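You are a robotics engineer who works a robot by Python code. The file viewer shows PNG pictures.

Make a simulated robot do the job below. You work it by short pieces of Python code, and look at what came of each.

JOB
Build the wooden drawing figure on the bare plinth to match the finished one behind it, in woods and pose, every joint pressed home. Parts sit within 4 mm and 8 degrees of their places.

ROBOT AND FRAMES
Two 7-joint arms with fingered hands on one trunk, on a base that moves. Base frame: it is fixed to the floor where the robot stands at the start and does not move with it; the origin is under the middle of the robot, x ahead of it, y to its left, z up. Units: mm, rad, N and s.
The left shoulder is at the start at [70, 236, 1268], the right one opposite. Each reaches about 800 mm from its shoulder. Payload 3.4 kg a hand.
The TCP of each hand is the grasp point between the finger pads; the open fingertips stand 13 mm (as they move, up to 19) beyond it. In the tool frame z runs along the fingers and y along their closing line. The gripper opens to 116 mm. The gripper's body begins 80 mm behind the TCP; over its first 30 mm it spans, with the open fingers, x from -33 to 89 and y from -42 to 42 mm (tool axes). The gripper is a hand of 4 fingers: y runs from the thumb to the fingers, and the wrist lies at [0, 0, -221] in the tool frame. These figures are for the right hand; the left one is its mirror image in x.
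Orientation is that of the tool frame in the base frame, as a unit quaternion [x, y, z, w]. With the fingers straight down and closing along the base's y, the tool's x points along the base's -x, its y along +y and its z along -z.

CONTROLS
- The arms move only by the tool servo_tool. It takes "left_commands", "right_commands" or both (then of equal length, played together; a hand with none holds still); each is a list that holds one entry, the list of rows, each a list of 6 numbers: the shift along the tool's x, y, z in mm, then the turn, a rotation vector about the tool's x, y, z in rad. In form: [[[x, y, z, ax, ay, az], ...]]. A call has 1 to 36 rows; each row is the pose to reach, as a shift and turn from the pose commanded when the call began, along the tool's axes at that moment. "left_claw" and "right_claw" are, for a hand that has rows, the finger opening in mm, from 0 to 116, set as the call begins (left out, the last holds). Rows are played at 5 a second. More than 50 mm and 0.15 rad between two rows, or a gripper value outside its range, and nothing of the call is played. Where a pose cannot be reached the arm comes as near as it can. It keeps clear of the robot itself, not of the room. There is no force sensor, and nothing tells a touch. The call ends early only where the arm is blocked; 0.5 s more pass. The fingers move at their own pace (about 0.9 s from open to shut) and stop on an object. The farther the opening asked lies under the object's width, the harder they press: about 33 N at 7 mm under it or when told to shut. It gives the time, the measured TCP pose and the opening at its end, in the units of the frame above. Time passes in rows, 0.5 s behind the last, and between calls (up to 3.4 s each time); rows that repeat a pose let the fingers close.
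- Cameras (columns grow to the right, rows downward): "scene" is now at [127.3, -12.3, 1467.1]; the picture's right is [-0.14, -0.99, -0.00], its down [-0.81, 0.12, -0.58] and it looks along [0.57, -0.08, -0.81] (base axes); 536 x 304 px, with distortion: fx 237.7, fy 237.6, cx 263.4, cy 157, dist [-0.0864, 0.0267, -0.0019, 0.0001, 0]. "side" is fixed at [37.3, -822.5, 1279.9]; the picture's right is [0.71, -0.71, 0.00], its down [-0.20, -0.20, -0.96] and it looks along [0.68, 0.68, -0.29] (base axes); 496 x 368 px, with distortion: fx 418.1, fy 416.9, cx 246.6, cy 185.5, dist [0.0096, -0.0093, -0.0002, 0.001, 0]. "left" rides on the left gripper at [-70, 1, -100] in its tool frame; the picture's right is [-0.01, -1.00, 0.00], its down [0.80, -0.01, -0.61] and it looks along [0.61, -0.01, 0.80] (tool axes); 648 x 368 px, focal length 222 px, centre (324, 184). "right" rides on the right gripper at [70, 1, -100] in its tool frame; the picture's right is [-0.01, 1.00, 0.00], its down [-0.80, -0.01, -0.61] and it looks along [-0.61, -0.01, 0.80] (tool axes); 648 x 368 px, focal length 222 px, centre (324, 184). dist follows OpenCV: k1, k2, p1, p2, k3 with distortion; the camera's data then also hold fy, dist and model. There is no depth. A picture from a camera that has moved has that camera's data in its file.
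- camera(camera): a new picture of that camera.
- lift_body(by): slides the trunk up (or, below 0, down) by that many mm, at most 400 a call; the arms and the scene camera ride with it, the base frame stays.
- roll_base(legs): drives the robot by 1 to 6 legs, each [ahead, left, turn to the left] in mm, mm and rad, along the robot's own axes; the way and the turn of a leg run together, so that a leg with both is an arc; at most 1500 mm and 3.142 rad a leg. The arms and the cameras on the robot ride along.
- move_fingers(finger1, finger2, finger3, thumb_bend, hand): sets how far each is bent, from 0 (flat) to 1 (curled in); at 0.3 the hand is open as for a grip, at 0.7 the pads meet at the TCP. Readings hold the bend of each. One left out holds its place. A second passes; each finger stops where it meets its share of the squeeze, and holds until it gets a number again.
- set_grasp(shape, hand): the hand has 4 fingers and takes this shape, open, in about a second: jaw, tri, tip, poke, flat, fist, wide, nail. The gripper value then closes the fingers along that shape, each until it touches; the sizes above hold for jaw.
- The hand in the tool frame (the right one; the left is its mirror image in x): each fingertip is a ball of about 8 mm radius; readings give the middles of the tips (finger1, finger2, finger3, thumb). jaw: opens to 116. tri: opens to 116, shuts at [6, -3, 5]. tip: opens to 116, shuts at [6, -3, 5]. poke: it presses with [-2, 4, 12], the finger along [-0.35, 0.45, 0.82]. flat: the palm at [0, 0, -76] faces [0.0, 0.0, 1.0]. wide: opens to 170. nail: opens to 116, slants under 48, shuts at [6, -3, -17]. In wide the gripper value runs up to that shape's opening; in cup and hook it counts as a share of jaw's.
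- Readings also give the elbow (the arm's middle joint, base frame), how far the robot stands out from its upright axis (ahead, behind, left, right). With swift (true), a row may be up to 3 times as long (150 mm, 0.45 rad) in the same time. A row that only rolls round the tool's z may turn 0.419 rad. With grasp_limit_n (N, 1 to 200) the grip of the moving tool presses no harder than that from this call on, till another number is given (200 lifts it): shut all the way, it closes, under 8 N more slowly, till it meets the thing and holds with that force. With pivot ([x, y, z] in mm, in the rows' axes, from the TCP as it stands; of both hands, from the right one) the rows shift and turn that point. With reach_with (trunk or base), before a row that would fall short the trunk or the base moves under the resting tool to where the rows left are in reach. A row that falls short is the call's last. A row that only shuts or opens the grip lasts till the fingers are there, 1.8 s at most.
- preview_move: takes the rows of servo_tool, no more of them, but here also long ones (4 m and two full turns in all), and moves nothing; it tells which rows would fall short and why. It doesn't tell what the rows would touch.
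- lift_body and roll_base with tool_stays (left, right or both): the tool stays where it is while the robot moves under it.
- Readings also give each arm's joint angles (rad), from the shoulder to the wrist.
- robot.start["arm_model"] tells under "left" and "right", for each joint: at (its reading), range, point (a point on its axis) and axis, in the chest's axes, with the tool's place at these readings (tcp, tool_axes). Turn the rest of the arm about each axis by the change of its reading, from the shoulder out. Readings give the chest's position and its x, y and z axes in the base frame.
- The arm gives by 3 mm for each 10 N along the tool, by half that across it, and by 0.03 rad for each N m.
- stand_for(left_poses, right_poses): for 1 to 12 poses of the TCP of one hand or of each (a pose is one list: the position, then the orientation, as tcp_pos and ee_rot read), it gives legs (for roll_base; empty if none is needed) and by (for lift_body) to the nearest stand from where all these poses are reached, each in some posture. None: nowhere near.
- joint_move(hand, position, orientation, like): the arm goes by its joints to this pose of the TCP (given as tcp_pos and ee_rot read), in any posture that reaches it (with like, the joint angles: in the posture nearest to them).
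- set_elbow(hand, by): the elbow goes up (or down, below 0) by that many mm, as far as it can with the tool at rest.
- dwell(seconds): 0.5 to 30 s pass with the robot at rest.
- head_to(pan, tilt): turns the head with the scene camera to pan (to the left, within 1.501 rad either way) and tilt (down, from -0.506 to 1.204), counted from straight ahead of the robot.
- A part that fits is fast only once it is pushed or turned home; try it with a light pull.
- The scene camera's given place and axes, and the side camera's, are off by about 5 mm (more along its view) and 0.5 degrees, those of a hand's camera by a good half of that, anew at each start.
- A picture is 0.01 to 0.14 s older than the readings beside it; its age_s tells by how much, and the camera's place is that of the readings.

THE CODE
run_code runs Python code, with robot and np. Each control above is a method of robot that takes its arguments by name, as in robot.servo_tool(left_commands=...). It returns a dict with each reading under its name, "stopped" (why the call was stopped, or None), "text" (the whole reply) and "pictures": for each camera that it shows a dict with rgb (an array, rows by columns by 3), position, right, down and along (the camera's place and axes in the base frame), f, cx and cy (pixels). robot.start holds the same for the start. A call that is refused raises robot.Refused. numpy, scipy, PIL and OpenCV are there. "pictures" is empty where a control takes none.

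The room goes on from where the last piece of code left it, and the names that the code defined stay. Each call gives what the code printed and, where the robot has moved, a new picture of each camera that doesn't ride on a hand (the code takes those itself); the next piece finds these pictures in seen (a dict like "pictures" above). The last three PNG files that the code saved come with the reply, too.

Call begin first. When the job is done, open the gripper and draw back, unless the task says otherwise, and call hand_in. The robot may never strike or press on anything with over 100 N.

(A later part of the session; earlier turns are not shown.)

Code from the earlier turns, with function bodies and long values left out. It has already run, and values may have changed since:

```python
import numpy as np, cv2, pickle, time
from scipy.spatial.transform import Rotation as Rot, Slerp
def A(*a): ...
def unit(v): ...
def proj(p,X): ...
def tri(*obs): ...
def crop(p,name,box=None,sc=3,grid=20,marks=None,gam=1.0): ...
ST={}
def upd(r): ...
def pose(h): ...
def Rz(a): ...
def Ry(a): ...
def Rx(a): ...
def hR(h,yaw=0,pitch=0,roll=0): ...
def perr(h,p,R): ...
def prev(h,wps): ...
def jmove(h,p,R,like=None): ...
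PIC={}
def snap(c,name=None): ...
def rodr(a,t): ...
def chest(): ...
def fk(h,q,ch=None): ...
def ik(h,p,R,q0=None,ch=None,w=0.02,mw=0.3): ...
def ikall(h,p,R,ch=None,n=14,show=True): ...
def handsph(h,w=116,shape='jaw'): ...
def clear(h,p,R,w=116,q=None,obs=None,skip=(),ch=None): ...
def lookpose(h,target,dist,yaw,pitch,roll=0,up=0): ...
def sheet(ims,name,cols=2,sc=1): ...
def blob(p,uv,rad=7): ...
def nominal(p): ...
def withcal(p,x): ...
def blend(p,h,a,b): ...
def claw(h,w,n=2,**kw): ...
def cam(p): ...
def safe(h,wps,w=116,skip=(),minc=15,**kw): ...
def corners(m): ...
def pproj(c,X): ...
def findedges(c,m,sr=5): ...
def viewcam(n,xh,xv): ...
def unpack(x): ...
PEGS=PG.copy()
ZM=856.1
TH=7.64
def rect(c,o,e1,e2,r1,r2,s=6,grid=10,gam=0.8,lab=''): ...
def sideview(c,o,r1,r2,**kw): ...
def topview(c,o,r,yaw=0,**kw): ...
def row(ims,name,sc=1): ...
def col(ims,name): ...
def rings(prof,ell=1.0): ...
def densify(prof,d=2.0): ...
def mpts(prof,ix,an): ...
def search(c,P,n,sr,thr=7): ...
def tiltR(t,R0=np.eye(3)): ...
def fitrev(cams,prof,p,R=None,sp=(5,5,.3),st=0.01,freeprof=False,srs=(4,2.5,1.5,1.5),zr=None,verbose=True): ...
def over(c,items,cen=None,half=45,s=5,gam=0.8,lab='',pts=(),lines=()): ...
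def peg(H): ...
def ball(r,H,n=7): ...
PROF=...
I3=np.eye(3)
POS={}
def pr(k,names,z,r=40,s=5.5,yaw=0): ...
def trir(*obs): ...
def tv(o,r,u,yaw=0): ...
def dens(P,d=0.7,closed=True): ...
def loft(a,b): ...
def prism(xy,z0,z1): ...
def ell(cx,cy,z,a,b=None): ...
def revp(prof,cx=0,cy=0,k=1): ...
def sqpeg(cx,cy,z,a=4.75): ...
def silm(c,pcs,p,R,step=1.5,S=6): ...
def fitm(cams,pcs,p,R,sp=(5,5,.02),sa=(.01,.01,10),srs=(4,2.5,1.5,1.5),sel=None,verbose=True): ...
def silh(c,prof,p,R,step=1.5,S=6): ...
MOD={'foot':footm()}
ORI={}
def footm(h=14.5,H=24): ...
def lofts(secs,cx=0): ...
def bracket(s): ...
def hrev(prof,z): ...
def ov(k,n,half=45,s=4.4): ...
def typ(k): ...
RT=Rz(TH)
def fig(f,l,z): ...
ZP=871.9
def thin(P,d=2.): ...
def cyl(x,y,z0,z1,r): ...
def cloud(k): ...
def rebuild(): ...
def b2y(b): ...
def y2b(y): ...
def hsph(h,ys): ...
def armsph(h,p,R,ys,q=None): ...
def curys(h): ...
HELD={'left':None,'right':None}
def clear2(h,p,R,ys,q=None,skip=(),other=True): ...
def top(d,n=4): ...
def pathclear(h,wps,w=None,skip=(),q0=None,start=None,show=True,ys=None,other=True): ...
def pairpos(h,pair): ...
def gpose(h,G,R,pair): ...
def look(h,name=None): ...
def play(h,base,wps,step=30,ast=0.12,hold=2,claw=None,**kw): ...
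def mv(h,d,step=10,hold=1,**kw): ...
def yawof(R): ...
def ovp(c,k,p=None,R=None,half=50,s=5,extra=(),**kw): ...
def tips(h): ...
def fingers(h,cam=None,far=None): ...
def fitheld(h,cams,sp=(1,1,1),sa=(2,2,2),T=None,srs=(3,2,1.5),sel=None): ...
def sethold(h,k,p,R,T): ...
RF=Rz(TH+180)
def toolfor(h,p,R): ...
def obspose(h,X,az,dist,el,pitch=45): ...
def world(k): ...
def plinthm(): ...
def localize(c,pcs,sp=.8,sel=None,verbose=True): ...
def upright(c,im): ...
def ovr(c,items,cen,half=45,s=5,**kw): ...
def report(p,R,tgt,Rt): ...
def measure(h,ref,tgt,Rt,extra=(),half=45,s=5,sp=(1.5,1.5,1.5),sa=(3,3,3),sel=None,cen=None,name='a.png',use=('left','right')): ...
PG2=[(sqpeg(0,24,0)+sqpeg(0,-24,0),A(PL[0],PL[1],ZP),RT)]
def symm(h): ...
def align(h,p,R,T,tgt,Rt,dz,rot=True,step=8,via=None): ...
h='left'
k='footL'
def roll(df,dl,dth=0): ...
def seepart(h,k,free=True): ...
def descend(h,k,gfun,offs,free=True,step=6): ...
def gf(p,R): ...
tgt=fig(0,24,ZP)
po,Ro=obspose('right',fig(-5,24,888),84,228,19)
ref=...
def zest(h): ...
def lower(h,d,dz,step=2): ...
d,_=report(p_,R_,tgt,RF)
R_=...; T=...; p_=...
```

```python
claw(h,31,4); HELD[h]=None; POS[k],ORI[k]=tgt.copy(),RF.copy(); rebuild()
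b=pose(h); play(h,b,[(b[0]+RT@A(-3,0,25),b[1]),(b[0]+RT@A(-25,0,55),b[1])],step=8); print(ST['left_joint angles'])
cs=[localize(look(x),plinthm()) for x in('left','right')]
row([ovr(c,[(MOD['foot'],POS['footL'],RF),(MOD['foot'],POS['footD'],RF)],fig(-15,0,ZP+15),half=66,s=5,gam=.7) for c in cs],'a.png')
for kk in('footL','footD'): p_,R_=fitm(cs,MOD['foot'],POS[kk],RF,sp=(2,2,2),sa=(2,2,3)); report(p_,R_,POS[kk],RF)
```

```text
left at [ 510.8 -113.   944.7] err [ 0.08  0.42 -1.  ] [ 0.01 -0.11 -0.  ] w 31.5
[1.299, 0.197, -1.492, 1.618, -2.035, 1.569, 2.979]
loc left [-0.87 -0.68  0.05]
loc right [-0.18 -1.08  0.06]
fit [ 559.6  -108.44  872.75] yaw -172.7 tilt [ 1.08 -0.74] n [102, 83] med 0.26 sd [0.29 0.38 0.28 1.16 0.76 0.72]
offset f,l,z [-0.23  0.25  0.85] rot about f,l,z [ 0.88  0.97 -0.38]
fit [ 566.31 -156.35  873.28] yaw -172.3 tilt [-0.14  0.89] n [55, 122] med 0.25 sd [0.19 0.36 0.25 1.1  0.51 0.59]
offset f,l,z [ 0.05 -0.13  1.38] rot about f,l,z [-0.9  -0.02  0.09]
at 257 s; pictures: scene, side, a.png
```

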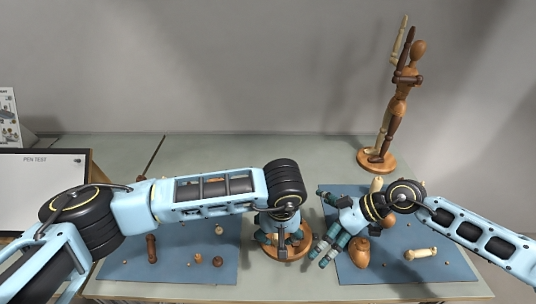

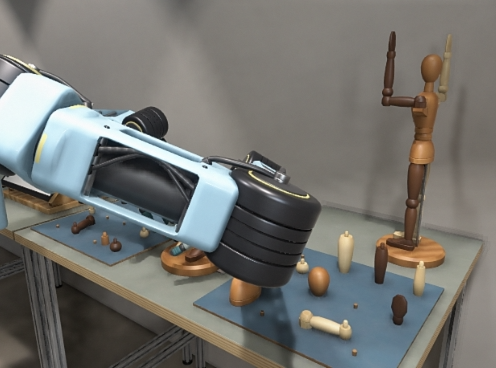

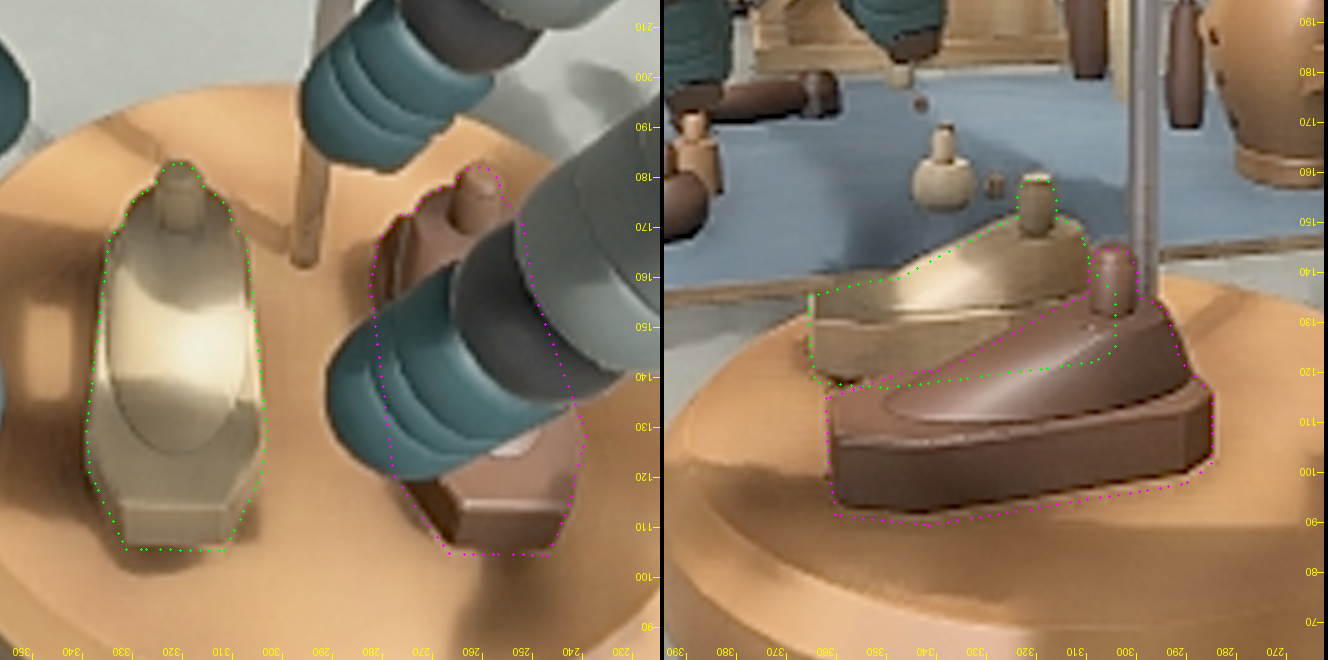

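```python
cM=[cam(PIC[n]) for n in('M1','M2','M3','M4','M5','M6')]
mp,_=fitm(cM,MOD['plinth'],A(937,-456,850.85),I3,sp=(5,5,.5),sa=(.01,.01,.01),srs=(5,3,2,1.5))
RM=Rz(TH+90)
def noPeg(t):
    return MOD[t][:-3] if t in PROF and t!='head' else (MOD[t][:-2] if t=='foot' else MOD[t])
ZS={'foot':ZP,'shin':ZP+24,'knee':ZP+99.5,'thigh':ZP+120.7}
for t,z in ZS.items():
    for s,l in(('D',24),('L',-24)):
        print(t,s,z,end=' '); fitm(cM,noPeg(t),A(mp[0],mp[1],z)+RM@A(0,l,0),RM,sp=(1,1,3),sa=(.01,.01,.01),srs=(3,2,1.5))
for t,z,off,a in(('pelvis',ZP+201,(0,0),0),('chest',ZP+264,(0,0),0),('neck',ZP+347,(0,0),0),('head',ZP+367,(0,0),0),('uarm',ZP+318,(0,57),0),('uarm',ZP+318,(0,-57),-90),('elbow',ZP+340,(67,57),0),('fore',ZP+357,(67,57),0),('hand',ZP+415,(67,57),0),('hand',ZP+415,(0,-124),0)):
    print(t,z,end=' '); p_,R_=fitm(cM,noPeg(t),A(mp[0],mp[1],z)+RM@A(*off,0),RM@Rz(a),sp=(2,2,3),sa=(.01,.01,.01 if t in PROF else 5),srs=(3,2,1.5)); print('     rel',RM.T@(p_-mp))
```

```text
fit [ 937.35 -459.75  850.24] yaw 0.0 tilt [-0. -0.] n [100, 105, 105, 71, 56, 113] med 0.25 sd [0.28 0.26 0.4  0.02 0.02 0.02]
foot D 871.9 fit [ 914.18 -463.11  872.21] yaw 97.6 tilt [ 0. -0.] n [39, 35, 36, 22, 11, 39] med 0.39 sd [0.53 0.57 0.85 0.02 0.02 0.02]
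foot L 871.9 fit [ 962.   -457.94  871.91] yaw 97.6 tilt [ 0. -0.] n [24, 20, 27, 19, 24, 33] med 0.25 sd [0.58 0.54 0.91 0.02 0.02 0.02]
shin D 895.9 fit [ 913.98 -462.91  896.66] yaw 97.6 tilt [ 0. -0.] n [45, 47, 52, 12, 13, 22] med 0.28 sd [0.38 0.41 1.01 0.02 0.02 0.02]
shin L 895.9 fit [ 961.32 -456.14  895.71] yaw 97.6 tilt [0. 0.] n [26, 45, 52, 13] med 0.23 sd [0.57 0.61 1.11 0.02 0.02 0.02]
knee D 971.4 fit [ 913.53 -463.19  971.4 ] yaw 97.6 tilt [0. 0.] n [19, 18, 20, 9, 11, 14] med 0.33 sd [0.61 0.58 0.89 0.02 0.02 0.02]
knee L 971.4 fit [ 961.05 -456.03  971.16] yaw 97.6 tilt [0. 0.] n [10, 18, 21, 11] med 0.28 sd [0.83 0.87 0.97 0.02 0.02 0.02]
thigh D 992.6 fit [ 913.63 -462.92  992.67] yaw 97.6 tilt [ 0. -0.] n [61, 53, 66, 17, 13, 43] med 0.29 sd [0.31 0.28 0.67 0.02 0.02 0.02]
thigh L 992.6 fit [ 961.06 -455.98  992.99] yaw 97.6 tilt [0. 0.] n [34, 47, 62, 7, 27] med 0.27 sd [0.43 0.42 1.   0.02 0.02 0.02]
pelvis 1072.9 fit [ 936.85 -459.56 1074.59] yaw 93.5 tilt [0. 0.] n [55, 69, 87, 23, 20, 69] med 0.50 sd [0.4  0.3  0.33 0.02 0.02 1.58]
     rel [  0.25   0.47 224.35]
chest 1135.9 fit [ 938.03 -459.16 1136.46] yaw 98.3 tilt [0. 0.] n [74, 113, 128, 68, 52, 55] med 0.50 sd [0.26 0.24 0.22 0.02 0.02 0.49]
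     rel [  0.5   -0.75 286.22]
neck 1218.9 fit [ 937.72 -459.42 1219.17] yaw 97.6 tilt [ 0. -0.] n [25, 25, 6, 10, 32] med 0.36 sd [0.73 0.27 0.69 0.02 0.02 0.02]
     rel [  0.28  -0.41 368.93]
head 1238.9 fit [ 937.11 -459.8  1239.56] yaw 97.6 tilt [-0. -0.] n [65, 56, 51, 56, 86] med 0.30 sd [0.24 0.14 0.3  0.02 0.02 0.02]
     rel [ -0.02   0.25 389.32]
uarm 1189.9 fit [ 882.43 -467.34 1191.13] yaw 97.6 tilt [ 0. -0.] n [86, 49, 49, 77, 86, 122] med 0.35 sd [0.25 0.25 0.18 0.02 0.02 0.33]
     rel [ -0.22  55.44 340.89]
uarm 1189.9 fit [ 991.65 -452.92 1190.76] yaw 7.8 tilt [-0. -0.] n [30, 61, 73, 59, 64, 31] med 0.43 sd [0.6  0.32 0.26 0.02 0.02 0.51]
     rel [ -0.46 -54.72 340.52]
elbow 1211.9 fit [ 873.93 -401.77 1210.68] yaw 97.6 tilt [ 0. -0.] n [29, 24, 18, 24, 32] med 0.45 sd [0.43 0.3  0.38 0.02 0.02 0.02]
     rel [ 65.9   55.15 360.44]
fore 1228.9 fit [ 874.67 -401.51 1228.12] yaw 97.6 tilt [ 0. -0.] n [75, 72, 17, 19, 112] med 0.21 sd [0.21 0.12 0.37 0.02 0.02 0.02]
     rel [ 66.05  54.38 377.89]
hand 1286.9 fit [ 874.92 -401.59 1286.68] yaw 98.0 tilt [ 0. -0.] n [58, 71, 44, 42, 27] med 0.52 sd [0.25 0.19 0.3  0.02 0.02 2.07]
     rel [ 65.94  54.14 436.44]
hand 1286.9 fit [1058.06 -444.17 1286.33] yaw 101.4 tilt [-0.  0.] n [39, 46, 51, 50] med 0.25 sd [0.5  0.19 0.55 0.02 0.02 1.98]
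     rel [  -0.61 -121.71  436.09]
at 257 s; pictures: none, as the robot has not moved
```

```python
GZ={'shin':48,'thigh':52,'fore':34}
def lanes(h,k,gz,pts,yaws,y,pair='mid',roll=0):
    for pt in pts:
        out=[]
        for yw in yaws:
            p,R=gpose(h,POS[k]+A(0,0,gz),hR(h,yw,pt,roll),pair); d=top(clear2(h,p,R,y if isinstance(y,tuple) else (y,y),skip=[k],other=False),1)[0]; out.append('%d:%s %.0f'%(yw,d[0],d[1]))
        print(k,pt,' | '.join(out))
lanes('left','shinL',48,(70,75,80),range(-30,61,10),29)
lanes('right','shinD',48,(70,75,80),range(-30,81,10),29)
lanes('left','thighD',52,(70,75,80),range(-10,71,10),33)
lanes('right','thighL',52,(70,75,80),range(-50,61,10),33)
```

```text
shinL 70 -30:thighD -9 | -20:thighD -6 | -10:thighD 2 | 0:thighD 10 | 10:thighD 16 | 20:foreD 18 | 30:foreD 9 | 40:foreD -3 | 50:foreD -8 | 60:foreD -10
shinL 75 -30:easel -16 | -20:handL -9 | -10:handL -3 | 0:thighD 10 | 10:mpegs 14 | 20:foreD 17 | 30:foreD 8 | 40:foreD -4 | 50:foreD -7 | 60:foreD -10
shinL 80 -30:easel -32 | -20:handL -11 | -10:handL -10 | 0:handL 6 | 10:uarmD 2 | 20:uarmD 5 | 30:foreD 7 | 40:foreD -4 | 50:foreD -7 | 60:foreD -10
shinD 70 -30:head -10 | -20:head -8 | -10:thighL 2 | 0:thighL 9 | 10:thighL 15 | 20:handD 11 | 30:handD 7 | 40:handD -9 | 50:foreL -8 | 60:foreL -10 | 70:foreL -11 | 80:foreL -7
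shinD 75 -30:head -10 | -20:head -10 | -10:head -6 | 0:head 5 | 10:mpegs 14 | 20:handD 3 | 30:handD -2 | 40:handD -9 | 50:foreL -7 | 60:foreL -10 | 70:foreL -11 | 80:foreL -8
shinD 80 -30:head -16 | -20:head -16 | -10:head -9 | 0:head -0 | 10:uarmL 3 | 20:handD -3 | 30:handD -7 | 40:handD -14 | 50:handD -9 | 60:foreL -10 | 70:foreL -10 | 80:foreL -8
thighD 70 -10:easel -22 | 0:easel -8 | 10:handL -9 | 20:handL 5 | 30:shinL 3 | 40:shinL -8 | 50:shinL -9 | 60:shinL -9 | 70:shinL -8
thighD 75 -10:easel -23 | 0:handL -8 | 10:handL -11 | 20:handL -4 | 30:handL -0 | 40:shinL -8 | 50:shinL -10 | 60:shinL -10 | 70:shinL -8
thighD 80 -10:easel -25 | 0:handL -12 | 10:handL -12 | 20:handL -12 | 30:handL -6 | 40:shinL -8 | 50:shinL -9 | 60:shinL -10 | 70:shinL -9
thighL 70 -50:kneeL 12 | -40:kneeL 9 | -30:pelvis 12 | -20:pelvis 3 | -10:head -0 | 0:head -10 | 10:head -11 | 20:head -3 | 30:head 1 | 40:shinD -8 | 50:shinD -10 | 60:shinD -9
thighL 75 -50:kneeL 6 | -40:kneeL 3 | -30:pelvis -6 | -20:pelvis -17 | -10:head -8 | 0:head -10 | 10:head -8 | 20:head -7 | 30:head -6 | 40:shinD -8 | 50:shinD -10 | 60:shinD -9
thighL 80 -50:kneeL 1 | -40:kneeL -2 | -30:pelvis -23 | -20:pelvis -37 | -10:pelvis -22 | 0:head -12 | 10:head -11 | 20:head -12 | 30:head -12 | 40:shinD -8 | 50:shinD -10 | 60:shinD -10
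at 257 s; pictures: none, as the robot has not moved
```

```python
c0,C0=chest()
for dz in(0,-150):
    ch=(c0+A(0,0,dz),C0); print('dz',dz,'pick'); ikall('left',*gpose('left',POS['shinL']+A(0,0,48),hR('left',12,75),'mid'),ch=ch,n=16)
    for yw in(-30,-60):
        print('place',yw); ikall('left',*gpose('left',fig(0,24,ZP+24+48),hR('left',yw,75),'mid'),ch=ch,n=16)
for yw in(-20,-30,-45,-60,-75): print(yw,top(clear2('left',*gpose('left',fig(0,24,ZP+24+48),hR('left',yw,75),'mid'),(29,29),other=False)))
```

```text
dz 0 pick
  q [ 0.13  0.33 -0.14  1.53 -0.23 -0.36  2.16] mg 0.73 elbow [140. 194. 977.]
  q [ 1.03  0.93 -1.7   1.53 -0.55 -0.78 -2.6 ] mg 0.40 elbow [ 219.  325. 1132.]
  q [ 0.55  0.87 -1.03  1.53  2.55  0.63  0.18] mg 0.31 elbow [ 178.  309. 1072.]
  q [ 0.18 -0.19  0.36  1.53 -2.69  0.42 -2.28] mg 0.17 elbow [171.  73. 971.]
  q [ 1.57 -0.4   2.51  1.53  0.24 -1.05 -0.95] mg 0.00 elbow [ 359.   48. 1207.]
place -30
  q [ 0.15  0.39 -0.79  1.93 -0.06 -0.48  2.02] mg 0.58 elbow [137. 195. 977.]
  q [ 0.41  0.56 -1.08  1.93 -0.32 -0.53  2.55] mg 0.45 elbow [ 182.  240. 1011.]
  q [-0.1   0.05 -0.48  1.93  0.34 -0.54  1.22] mg 0.45 elbow [ 87. 102. 957.]
  q [ 1.41  0.5  -2.18  1.93 -0.54 -0.9  -2.62] mg 0.38 elbow [ 319.  246. 1176.]
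  q [ 1.17  0.61 -1.91  1.93  2.59  0.79  0.28] mg 0.27 elbow [ 287.  265. 1129.]
  q [-0.17 -0.11 -0.38  1.93 -2.7   0.59 -2.18] mg 0.16 elbow [ 75.  61. 960.]
place -60
  q [ 0.19  0.24 -0.43  1.68  1.33 -0.85  0.51] mg 0.64 elbow [160. 166. 973.]
  q [ 1.22  0.7  -1.86  1.68 -2.29 -0.21 -1.23] mg 0.57 elbow [ 277.  286. 1146.]
  q [ 1.33  0.67 -2.    1.68  1.12  0.28  1.71] mg 0.56 elbow [ 289.  281. 1166.]
  q [ 1.04  0.73 -1.62  1.68  0.08  0.15  2.55] mg 0.45 elbow [ 258.  288. 1117.]
  q [ 0.27  0.38 -0.58  1.68 -1.69  0.71 -2.6 ] mg 0.41 elbow [171. 201. 988.]
dz -150 pick
  q [ 0.3   0.65 -0.28  1.88  0.03 -0.79  2.26] mg 0.63 elbow [159. 274. 877.]
  q [ 1.8   1.06 -2.23  1.88 -0.1  -0.83 -2.74] mg 0.26 elbow [ 212.  349. 1100.]
place -30
  q [ 0.21  0.14 -0.58  2.22  0.19 -1.    1.66] mg 0.29 elbow [167. 135. 820.]
  q [ 0.86  0.66 -1.18  2.22  0.11 -0.88  2.55] mg 0.29 elbow [252. 274. 940.]
  q [ 1.97  0.53 -2.23  2.22 -0.1  -0.88 -2.63] mg 0.29 elbow [ 307.  252. 1162.]
place -60
  q [ 0.41  0.29 -0.41  1.96 -1.97  1.03 -2.12] mg 0.55 elbow [210. 186. 849.]
  q [ 1.72  0.8  -2.    1.96 -2.09 -0.08 -1.08] mg 0.55 elbow [ 273.  307. 1102.]
  q [ 0.86  0.75 -1.01  1.96 -1.68  0.5  -1.92] mg 0.55 elbow [239. 294. 952.]
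  q [ 1.5   0.84 -1.75  1.96 -1.09  0.09 -2.19] mg 0.55 elbow [ 265.  315. 1063.]
  q [ 0.44  0.35 -0.46  1.96  1.2  -0.98  1.05] mg 0.55 elbow [212. 201. 856.]
  q [ 1.83  0.76 -2.12  1.96  1.35  0.15  1.82] mg 0.45 elbow [ 277.  301. 1122.]
  q [ 1.66  0.82 -1.92  1.96  0.52  0.05  2.55] mg 0.45 elbow [ 271.  310. 1090.]
  q [-1.08  2.53  0.74  1.96  1.6   0.37  1.74] mg 0.03 elbow [ 287.  272. 1174.]
  q [-1.08  2.53  0.74  1.96 -1.55 -0.37 -1.4 ] mg 0.03 elbow [ 287.  272. 1174.]
-20 [('rod', 12.1), ('footL', 25.1), ('footD', 25.7), ('plinth', 45.6)]
-30 [('rod', 16.6), ('footL', 25.1), ('footD', 29.9), ('plinth', 45.5)]
-45 [('rod', 22.9), ('footL', 25.1), ('footD', 36.6), ('plinth', 45.6)]
-60 [('rod', 23.3), ('footL', 25.1), ('footD', 42.0), ('plinth', 45.6)]
-75 [('rod', 17.1), ('footL', 25.1), ('plinth', 45.6), ('footD', 46.7)]
at 257 s; pictures: none, as the robot has not moved
```

```python
def jcheck(h,q,n=14,show=True):
    q0=A(ST[h+'_joint angles']); best={}; ps=[]
    for a in np.linspace(0,1,n):
        qq=q0*(1-a)+A(q)*a; P,R,_=fk(h,qq); ps.append(P)
        for k,v in clear2(h,P,R,curys(h),qq).items(): best[k]=min(best.get(k,1e9),v)
    ps=np.array(ps); dev=np.linalg.norm(ps-(ps[0]+np.linspace(0,1,n)[:,None]*(ps[-1]-ps[0])),axis=1).max()
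    if show: print('jpath',top(best),'dev %.0f'%dev,'zmin %.0f'%ps[:,2].min())
    return top(best)[0][1]
def jgo(h,p,R,seed,minc=50,w=.3):
    q,e,mg=ik(h,A(p),R,A(seed),w=w); print('q',q,'%.1f %.2f'%(e,mg))
    if e<2 and jcheck(h,q)>minc: jmove(h,p,R,like=q); return True
    print('not moved'); return False
h='left'
p0,R0=pose(h)
ok=safe(h,[(A(480,-40,1030),hR(h,-20,15,180))],minc=5); print(ST['left_joint angles'])
ok=ok and safe(h,[(A(520,100,1100),hR(h,-30,40,180))]); print(ST['left_joint angles'])
ok=ok and safe(h,[(A(600,160,1100),hR(h,-15,72,180))]); print(ST['left_joint angles'],ST['left_elbow'])
q,e,mg=ik(h,A(600,180,1090),hR(h,0,75),A(0.3,0.5,-0.4,1.9,-0.1,-0.6,2.1),w=.3); print(q,e,mg); jcheck(h,q)
```

```text
clear [('otherarm', 32.8), ('rod', 37.7), ('footL', 51.0), ('footD', 58.5)] ikerr 0.0 margin 0.09 q [ 1.37  0.56 -1.33  2.01 -1.88  1.6   2.48]
left at [ 478.5  -38.8 1029.3] err [-1.5  1.2 -0.7] [-0.13 -0.5   0.02] w 31.5
[1.4, 0.59, -1.363, 2.039, -1.868, 1.571, 2.494]
clear [('rod', 101.2), ('kneeD', 133.3), ('otherarm', 142.7), ('footL', 147.3)] ikerr 0.0 margin 0.31 q [ 1.32  1.24 -1.17  2.19 -1.75  1.08  1.88]
left at [ 521.5   97.7 1099.8] err [ 1.5 -2.3 -0.2] [ 0.01  0.27 -0.01] w 31.5
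[1.33, 1.234, -1.18, 2.194, -1.749, 1.084, 1.894]
clear [('easel', 146.1), ('shinL', 154.6), ('foreD', 159.2), ('chest', 159.4)] ikerr 0.1 margin 0.19 q [ 0.92  1.31 -1.08  2.12 -2.67  0.46  2.53]
left at [ 596.2  159.6 1100.6] err [-3.8 -0.4  0.6] [-0.15  0.08 -0.04] w 31.5
[0.969, 1.344, -1.136, 2.142, -2.704, 0.443, 2.585] [132.2, 372.2, 1190.7]
[ 0.17  0.72 -0.22  2.18  0.23 -0.85  2.14] 0.039908246425042454 0.3341675539705937
jpath [('easel', 135.3), ('shinL', 139.9), ('rod', 152.2), ('foreD', 153.5)] dev 194 zmin 1090
at 262 s; pictures: scene, side
```

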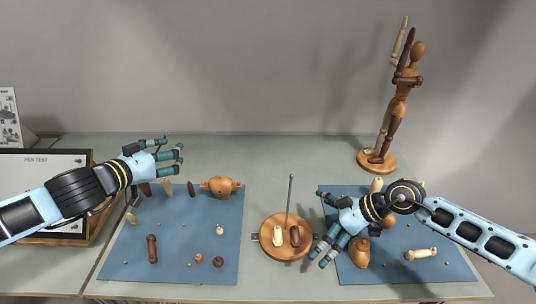

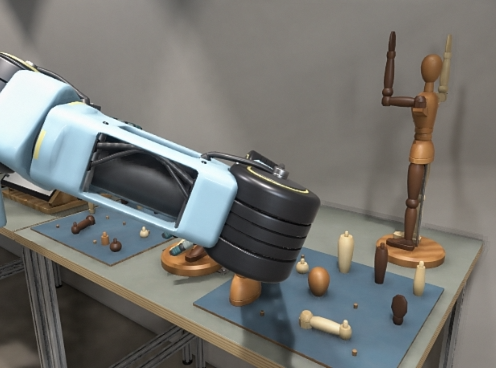

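```python
jmove(h,A(600,180,1090),hR(h,0,75),like=q)
k='shinL'; claw(h,46,1)
def gf(p,R): return gpose(h,p+A(0,0,48),hR(h,13,75),'mid')
pg,Rg=gf(POS[k],I3); back=-(Rz(13)@A(1,0,0))
w=[(pg+back*50+A(0,0,100),Rg),(pg+back*40+A(0,0,8),Rg)]
print(prev(h,w+[(pg,Rg)]).split('\n')[0])
if safe(h,w,minc=6,hold=2,step=25):
    print(ST['left_joint angles'],ST['left_elbow'],ST['chest position']); c,p_,R_=seepart(h,k,False)
    row([c['rgb'],ovp(c,k,p_,R_,half=61,s=3,pts=tips(h))],'a.png')
```

```text
left at [ 600.   179.5 1089.3] err [ 0.  -0.5 -0.7] [-0.18  0.11 -0.14] q [0.314, 1.035, -0.461, 2.194, 0.152, -0.792, 2.536] elb [126.9, 338.3, 1096.3] None
every row is in reach
clear [('uarmD', 12.3), ('handL', 16.5), ('shinL', 27.6), ('table', 29.5)] ikerr 0.0 margin 0.35 q [ 0.02  0.52 -0.28  1.72 -0.45 -0.49  2.58]
left at [610.6 241.8 914.1] err [-3.49 -1.4   0.81] [-0.13  0.05  0.37] w 45.9
[-0.002, 0.515, -0.265, 1.744, -0.457, -0.494, 2.574] [103.8, 231.2, 989.8] [55.2, -139.5, 1232.5]
fit [657.17 253.31 856.1 ] yaw 0.0 tilt [ 0. -0.] n [162] med 0.24 sd [0.28 0.11 0.04 0.02 0.02 0.02]
at 269 s; pictures: scene, side, a.png
```

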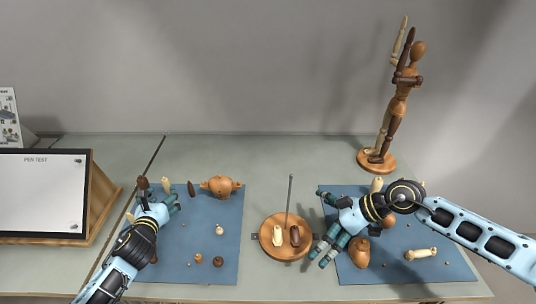

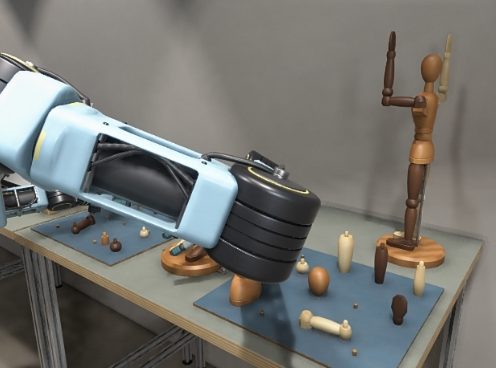

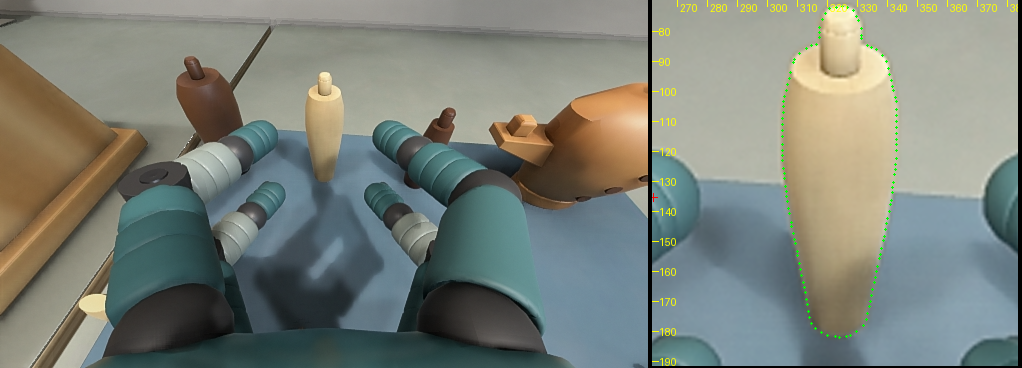

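```python
c,p_,R_=descend(h,k,gf,[back*12,(0,0,0)],free=False,step=8)
ims=[ovp(c,k,p_,R_,half=75,s=3.3,pts=tips(h))]
claw(h,0,5); print(ST['left_fingertips'],ST['left_width'])
sethold(h,k,p_,R_,c['T'])
c=look(h); p_,R_,T=fitheld(h,[c]); ims.append(ovp(c,k,p_,R_,half=75,s=3.3,pts=tips(h)))
mv(h,(0,0,16),step=3)
c=look(h); p_,R_,T=fitheld(h,[c],sp=(2,2,2),sa=(4,4,.01)); print(ST['left_fingertips'],ST['left_width']); ims.append(ovp(c,k,p_,R_,half=75,s=3.3,pts=tips(h))); row(ims,'a.png')
```

```text
fit [657.18 253.32 856.1 ] yaw 0.0 tilt [ 0. -0.] n [162] med 0.24 sd [0.27 0.11 0.04 0.02 0.02 0.02]
left at [644.6 250.9 906.3] err [3.45 1.28 1.01] [ 0.06  0.05 -0.08] w 45.9
fit [657.35 253.03 856.11] yaw 0.0 tilt [ 0. -0.] n [179] med 0.26 sd [0.19 0.08 0.04 0.02 0.02 0.02]
left at [654.4 251.7 905.8] err [ 1.38 -0.33  0.5 ] [-0.01  0.04  0.01] w 45.9
fit [656.78 253.27 856.1 ] yaw -0.0 tilt [-0. -0.] n [179] med 0.19 sd [0.17 0.07 0.04 0.02 0.02 0.02]
grasp error (tool axes) [-0.27 -0.17  1.23] world [ 1.26  0.12 -0.06]
[[-19.0, 17.0, 3.7], [18.8, 15.6, 3.4], [18.8, -13.6, 4.1], [-19.5, -13.2, 2.8]] 16.9
in hand [46.62  0.21 15.83]
fit [657.7  253.65 856.54] yaw -1.2 tilt [-4.09  1.  ] n [138] med 0.19 sd [0.32 0.21 0.45 0.25 0.41 3.46]
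left at [654.4 252.3 923.2] err [ 1.7 -0.1  2. ] [ 0.02 -0.41 -0.16] w 0.0
fit [656.65 254.53 873.83] yaw -0.2 tilt [-4.22 -1.46] n [48] med 0.32 sd [1.16 0.57 2.21 0.64 1.34 0.02]
[[-19.4, 7.4, 4.9], [19.3, 7.0, 4.7], [19.4, -5.5, 5.0], [-18.7, -6.6, 5.6]] 0.0
at 276 s; pictures: scene, side, a.png
```

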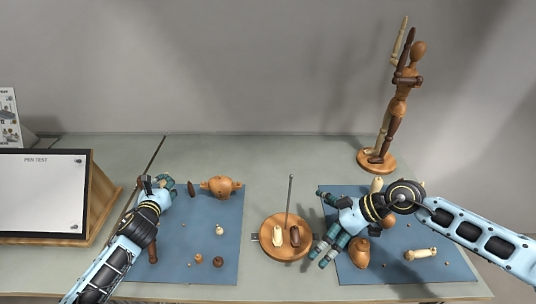

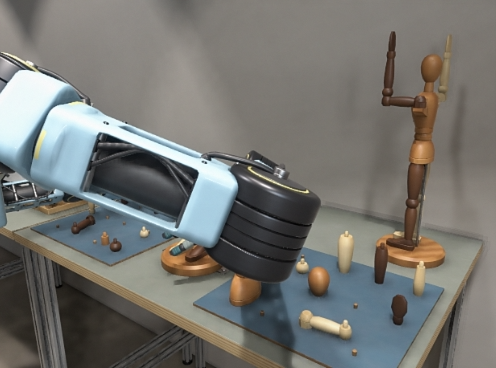

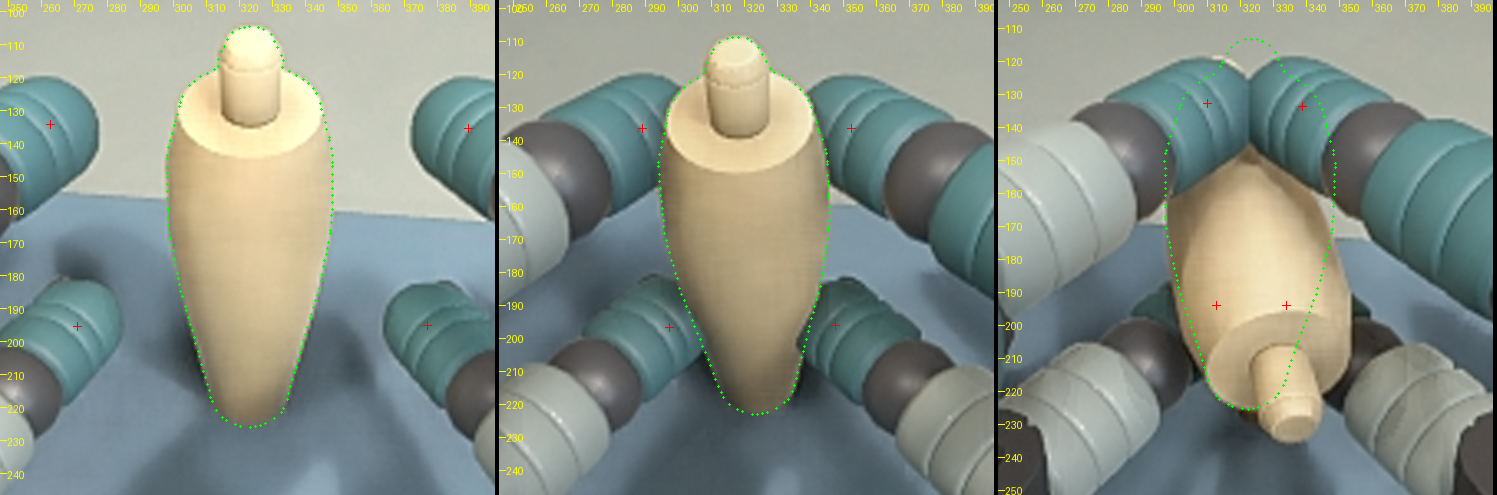

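```python
c=look('left','sl1'); cr=look('right','sl1r'); T=c['T']; print(T[0])
upd(robot.head_to(pan=0.5,tilt=0.6)); s_=snap('scene'); s_['cx']-=0
X=T[0]
uv=proj(s_,X)[0]
row([np.array(crop(c,None,box=(240,80,410,290),sc=3.5,grid=20)),ovr(cr,[],X,half=45,s=6),np.array(crop(s_,None,box=(uv[0]-40,uv[1]-40,uv[0]+40,uv[1]+40),sc=6))],'a.png')
```

```text
[653.39 252.75 922.88]
at 277 s; pictures: scene, side, a.png
```

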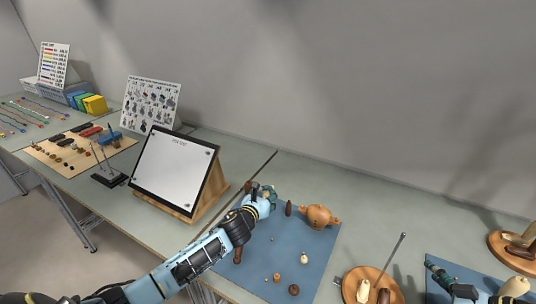

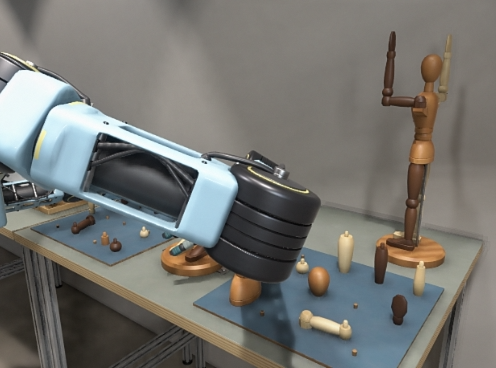

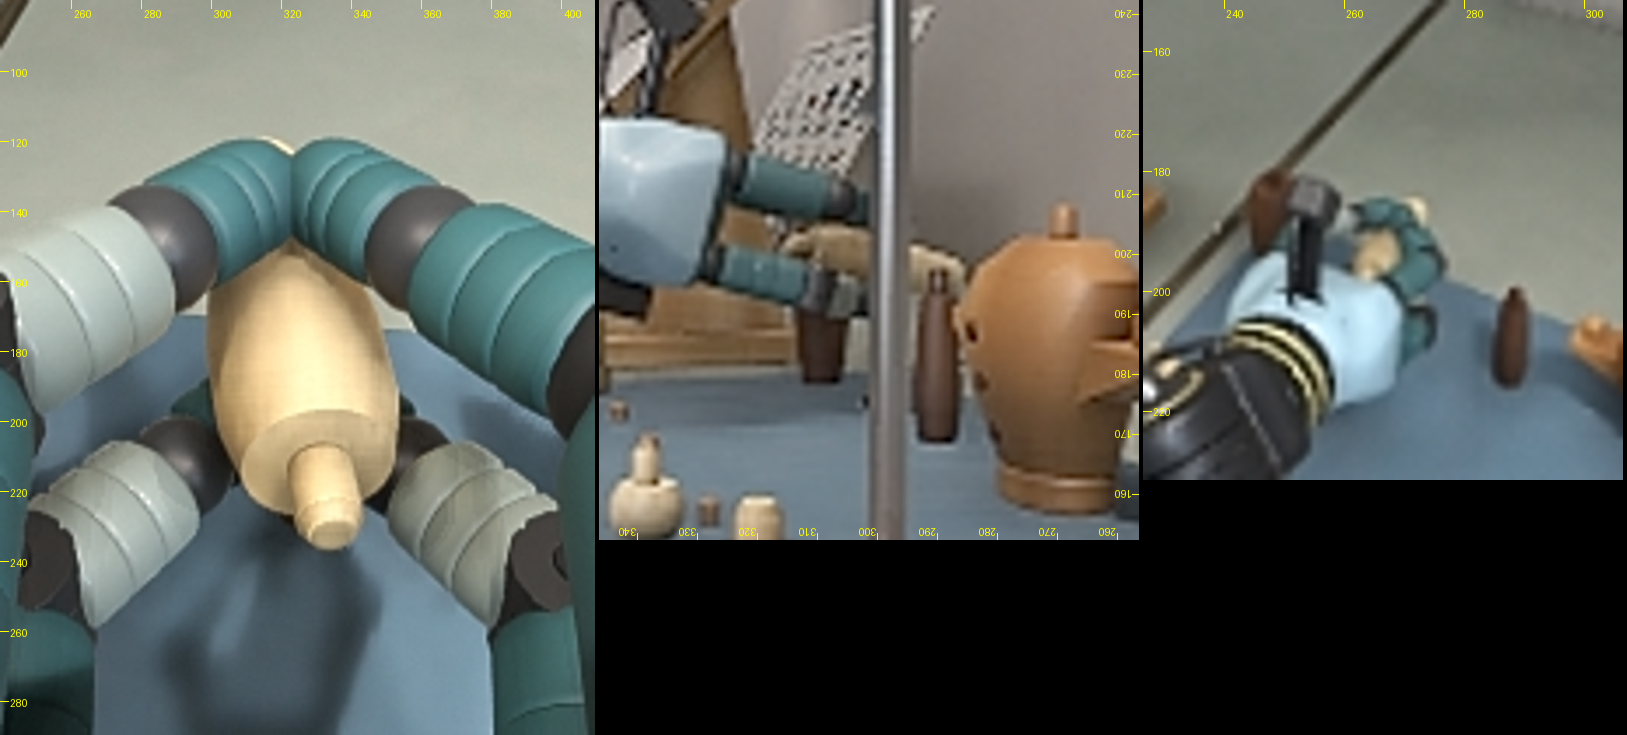

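```python
cr=localize(cr,world('foreD')+world('chest'))
Rs=T[1]@Rx(180)
top_=tri((c,333,232),(cr,*( (314.5,200.5) )))
print(top_, T[1].T@(top_[0]-T[0]))
for z0 in(38,45):
    p_,R_=fitm([c,cr],MOD['shin'],T[0]+T[1]@A(2,-2,z0),Rs@Ry(0)@Rx(4),sp=(6,6,6),sa=(8,8,8),srs=(8,6,4,2.5,1.5)); print(T[1].T@(p_-T[0]),T[1].T@R_[:,2])
row([ovp(c,k,p_,R_,half=80,s=3.5,pts=tips(h)),ovr(cr,[(MOD['shin'],p_,R_)],X,half=35,s=8)],'a.png')
```

```text
loc right [-1.47  1.63  0.88]
(array([620.13, 241.44, 927.16]), [0.22, 0.22]) [  4.94  -3.68 -34.86]
fit [696.72 269.23 913.4 ] yaw -131.4 tilt [-66.53 -19.58] n [114, 33] med 0.19 sd [0.41 0.47 0.75 4.4  1.26 1.05]
[-2.76  6.49 46.78] [ 0.04 -0.12 -0.99]
fit [696.82 269.21 913.44] yaw -151.8 tilt [-66.62 -19.55] n [116, 32] med 0.21 sd [0.39 0.43 0.57 5.37 1.46 1.39]
[-2.82  6.46 46.86] [ 0.05 -0.12 -0.99]
at 277 s; pictures: a.png
```

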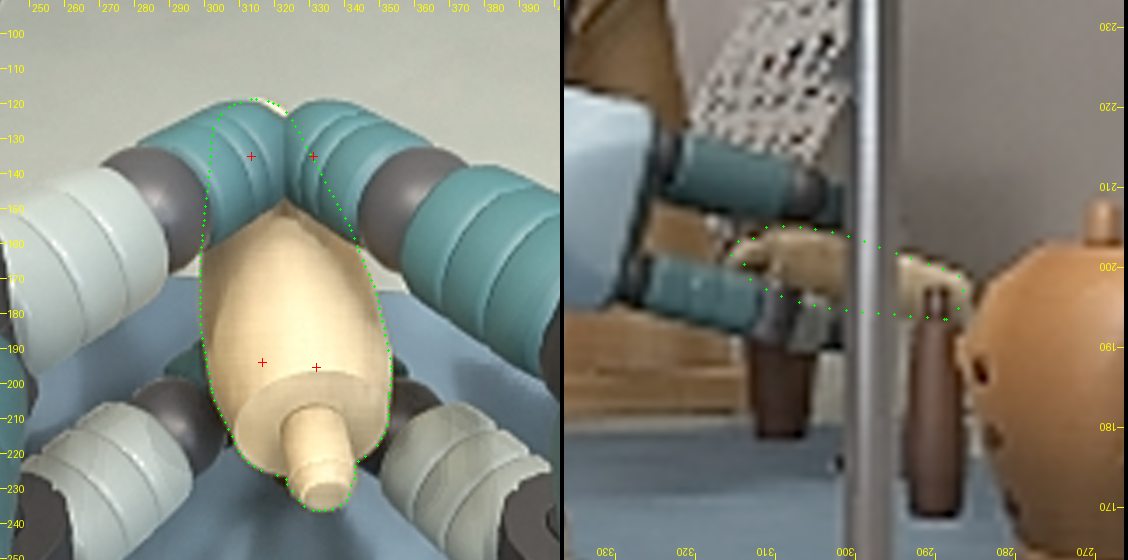

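```python
def zal(R):
    z=R[:,2]; v=np.cross([0,0,1.],z); return Rot.from_rotvec(unit(v)*np.arccos(np.clip(z[2],-1,1))).as_matrix() if np.linalg.norm(v)>1e-9 else I3
sethold(h,k,p_,zal(R_),T); tp=HELD[h][1]
def bp(x,y,z,pt,yw=13): R=hR(h,yw,pt); return A(x,y,ZM+z)-R@tp,R
w=[bp(670,258,55,72),bp(640,250,28,62),bp(615,245,9,48)]
w2=[bp(600,242,7,30),bp(592,240,5,15),bp(590,240,4,0)]
pathclear(h,w+w2); print(prev(h,w+w2).split('\n')[0])
if safe(h,w,minc=2,step=12,ast=0.05,hold=1):
    c=look(h); cr=localize(look('right'),world('foreD')+world('chest')); p_,R_,T=fitheld(h,[c,cr],sp=(4,4,4),sa=(4,4,4),srs=(6,4,2.5,1.5)); print(T[1].T@(p_-T[0]),T[1].T@R_[:,2],ST['left_joint angles'])
    row([ovp(c,k,p_,R_,half=80,s=3.5,pts=tips(h)),ovr(cr,[(MOD['shin'],p_,R_)],T[0],half=35,s=8)],'a.png')
```

```text
in hand [-2.82  6.46 46.86]
clear [('table', 12.8), ('mpegs', 14.6), ('uarmD', 22.6), ('handL', 30.8)] ikerr 0.0 margin 0.27 q [ 0.92  0.49 -0.63  1.07  0.78 -1.73  1.9 ]
every row is in reach
clear [('table', 12.8), ('mpegs', 14.6), ('uarmD', 22.6), ('handL', 30.8)] ikerr 0.0 margin 0.48 q [ 0.19  0.75 -0.43  1.86  0.23 -1.    2.31]
left at [579.5 228.2 892.7] err [-1.18 -2.25 -1.66] [0.22 0.05 0.04] w 0.0
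loc right [-1.48  1.59  0.88]
fit [614.25 238.37 863.09] yaw -13.9 tilt [-47.35 -12.48] n [109, 35] med 0.27 sd [0.41 0.54 0.52 4.11 1.61 3.75]
[-2.35  2.51 46.57] [ 0.04 -0.04 -1.  ] [0.187, 0.754, -0.443, 1.871, 0.222, -1.004, 2.325]
at 280 s; pictures: scene, side, a.png
```

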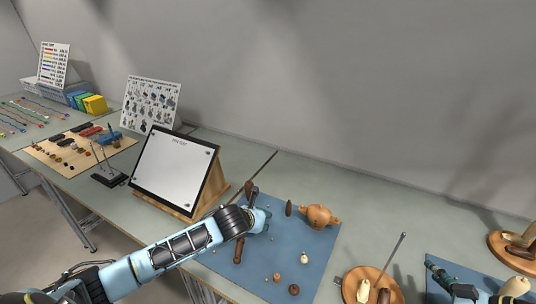

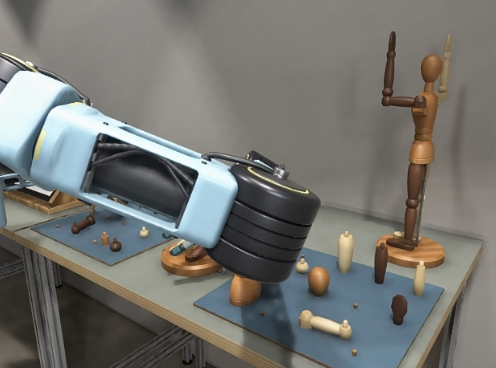

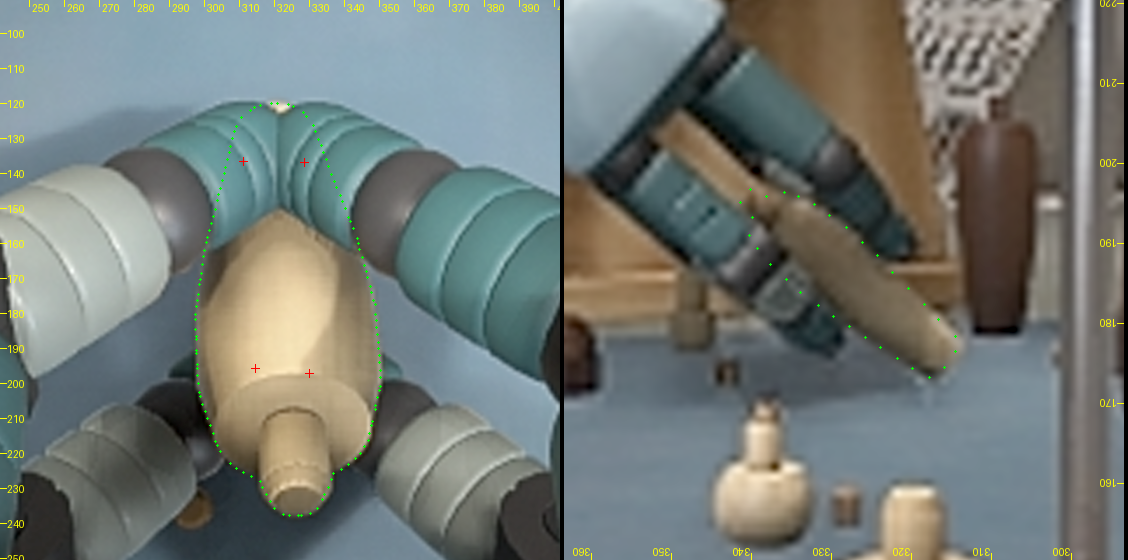

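```python
sethold(h,k,p_,zal(R_),T); tp=HELD[h][1]
w2=[bp(600,242,8,30),bp(592,240,6,15),bp(590,240,5,0)]
if safe(h,w2,minc=0,step=12,ast=0.05,hold=1):
    c=look(h); cr=localize(look('right'),world('foreD')+world('chest')); p_,R_,T=fitheld(h,[c,cr],sp=(4,4,4),sa=(4,4,.1),srs=(6,4,2.5,1.5)); print(T[1].T@(p_-T[0]),T[1].T@R_[:,2],ST['left_joint angles'],ST['left_fingertips'])
    row([ovp(c,k,p_,R_,half=80,s=3.5,pts=tips(h)),ovr(cr,[(MOD['shin'],p_,R_)],T[0],half=35,s=8)],'a.png')
```

```text
in hand [-2.35  2.51 46.57]
clear [('mpegs', 15.3), ('table', 15.7), ('handL', 33.8), ('uarmD', 34.6)] ikerr 0.0 margin 0.28 q [ 0.93  0.49 -0.63  1.06  0.79 -1.73  1.89]
left at [588.1 237.5 908.3] err [-0.18  0.48  0.63] [-0.1  -0.13 -0.03] w 0.0
loc right [-1.55  1.49  1.  ]
fit [590.66 241.22 861.21] yaw -1.1 tilt [-2.08 -2.57] n [102, 30] med 0.25 sd [1.19 0.57 0.46 0.5  1.14 0.2 ]
[-3.23  2.52 46.71] [ 0.04 -0.04 -1.  ] [0.892, 0.478, -0.56, 1.089, 0.737, -1.754, 1.873] [[-18.2, 5.7, 5.1], [19.1, 4.8, 4.6], [19.0, -4.2, 3.3], [-19.4, -2.5, 2.7]]
at 285 s; pictures: scene, side, a.png
```

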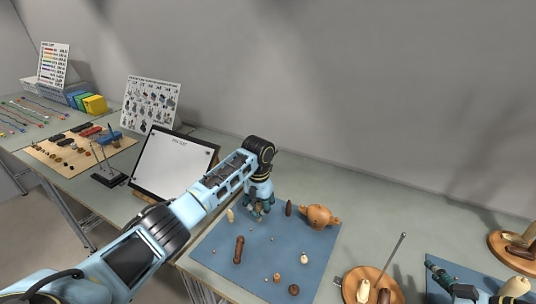

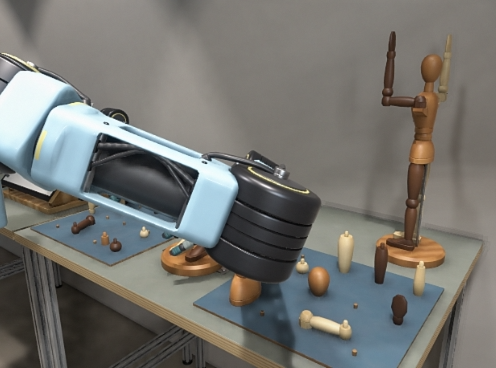

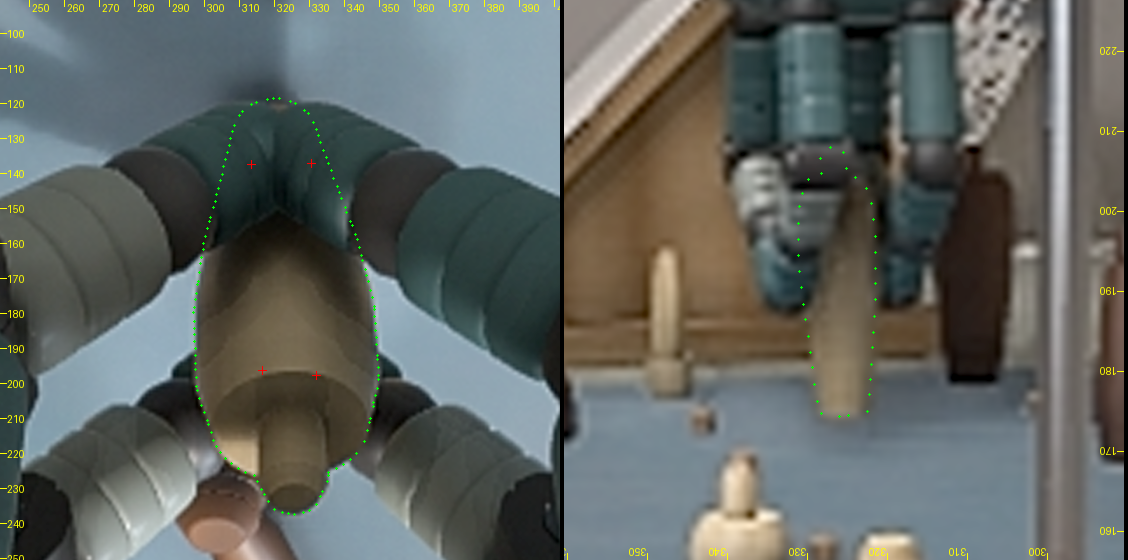

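```python
sethold(h,k,p_,zal(R_),T); tg=A(PEGS[1][0],PEGS[1][1],ZM)
align(h,p_,zal(R_),T,tg,I3,22,via=None) if False else None
mv(h,(0,0,18),step=6)
c=look(h); cr=localize(look('right'),world('foreD')+world('chest')); p_,R_,T=fitheld(h,[c,cr],sp=(1,1,1),sa=(1,1,.1)); R_=zal(R_)
align(h,p_,R_,T,tg,I3,15,via=A(0,0,6))
MP=[(0,3.5),(9.7,3.5)]
def m2(dz):
    c=localize(look(h),world('uarmD')+world('handL')); cr=localize(look('right'),world('uarmD')+world('handL')+world('elbowL')+world('foreD')); p_,R_,T=fitheld(h,[c,cr],sp=(1,1,1),sa=(1,1,.1)); R_=zal(R_); d,a=report(p_,R_,tg,I3)
    row([ovr(c,[(MOD['shin'],p_,R_),(MP,tg,I3)],p_+A(0,0,30),half=70,s=4),ovr(cr,[(MOD['shin'],p_,R_),(MP,tg,I3)],tg+A(0,0,30),half=28,s=10)],'a.png'); return p_,R_,T,d
p_,R_,T,d=m2(0)
```

```text
in hand [-3.23  2.52 46.71]
left at [589.  239.6 926.5] err [0.9 2.1 0.2] [0. 0. 0.] w 0.0
loc right [-1.5   1.6   0.91]
fit [591.08 242.07 879.63] yaw -0.0 tilt [-1.99 -2.44] n [99, 32] med 0.25 sd [0.86 0.48 0.42 0.43 0.83 0.2 ]
left at [543.7 236.6 918.3] err [ 0.82 -0.65  0.05] [0.42 0.16 0.05] w 0.0
loc left [-0.7   0.4  -0.17]
loc right [-0.29  0.49  0.01]
fit [545.66 237.97 871.75] yaw 0.1 tilt [-0.69 -0.53] n [93, 29] med 0.28 sd [0.53 0.66 0.49 0.57 0.54 0.2 ]
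offset f,l,z [ 2.04 -0.33 15.65] rot about f,l,z [ 0.44 -0.75  0.  ]
at 288 s; pictures: scene, side, a.png
```

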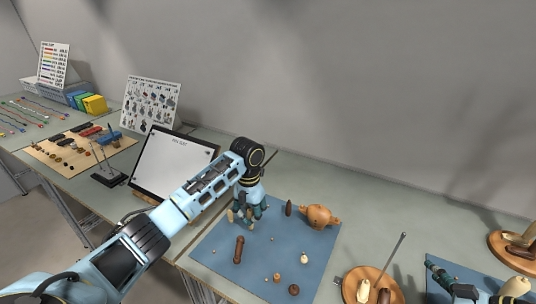

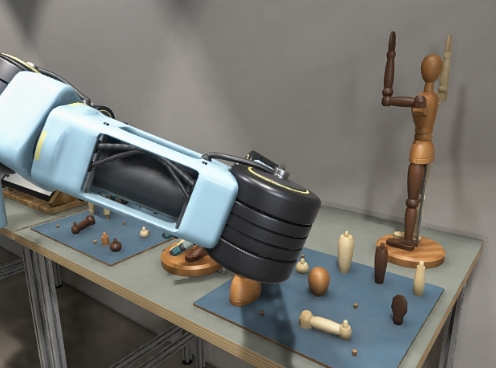

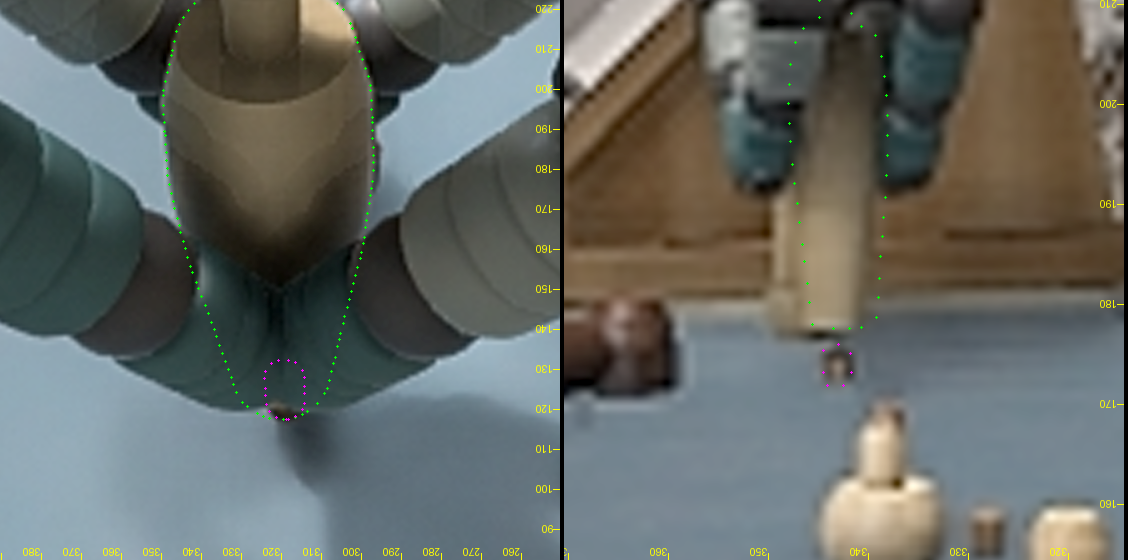

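```python
lower(h,(-0.7,-0.3),14,step=1.5)
p_,R_,T,d=m2(0); print(T[0],T[1].T@(p_-T[0]),HELD[h][1])
```

```text
left at [543.  237.6 903.6] err [-1.35  0.61 -0.7 ] [0. 0. 0.] w 0.0
loc left [-1.06 -0.42  0.06]
loc right [-0.32  0.46 -0.04]
fit [544.76 238.2  857.41] yaw 0.0 tilt [0.5  0.04] n [89, 30] med 0.29 sd [0.95 0.56 0.65 0.54 0.9  0.2 ]
offset f,l,z [1.18 0.01 1.31] rot about f,l,z [0.03 0.5  0.  ]
[544.52 237.47 904.29] [-2.39  2.05 46.78] [-3.23  2.52 46.71]
at 291 s; pictures: scene, side, a.png
```

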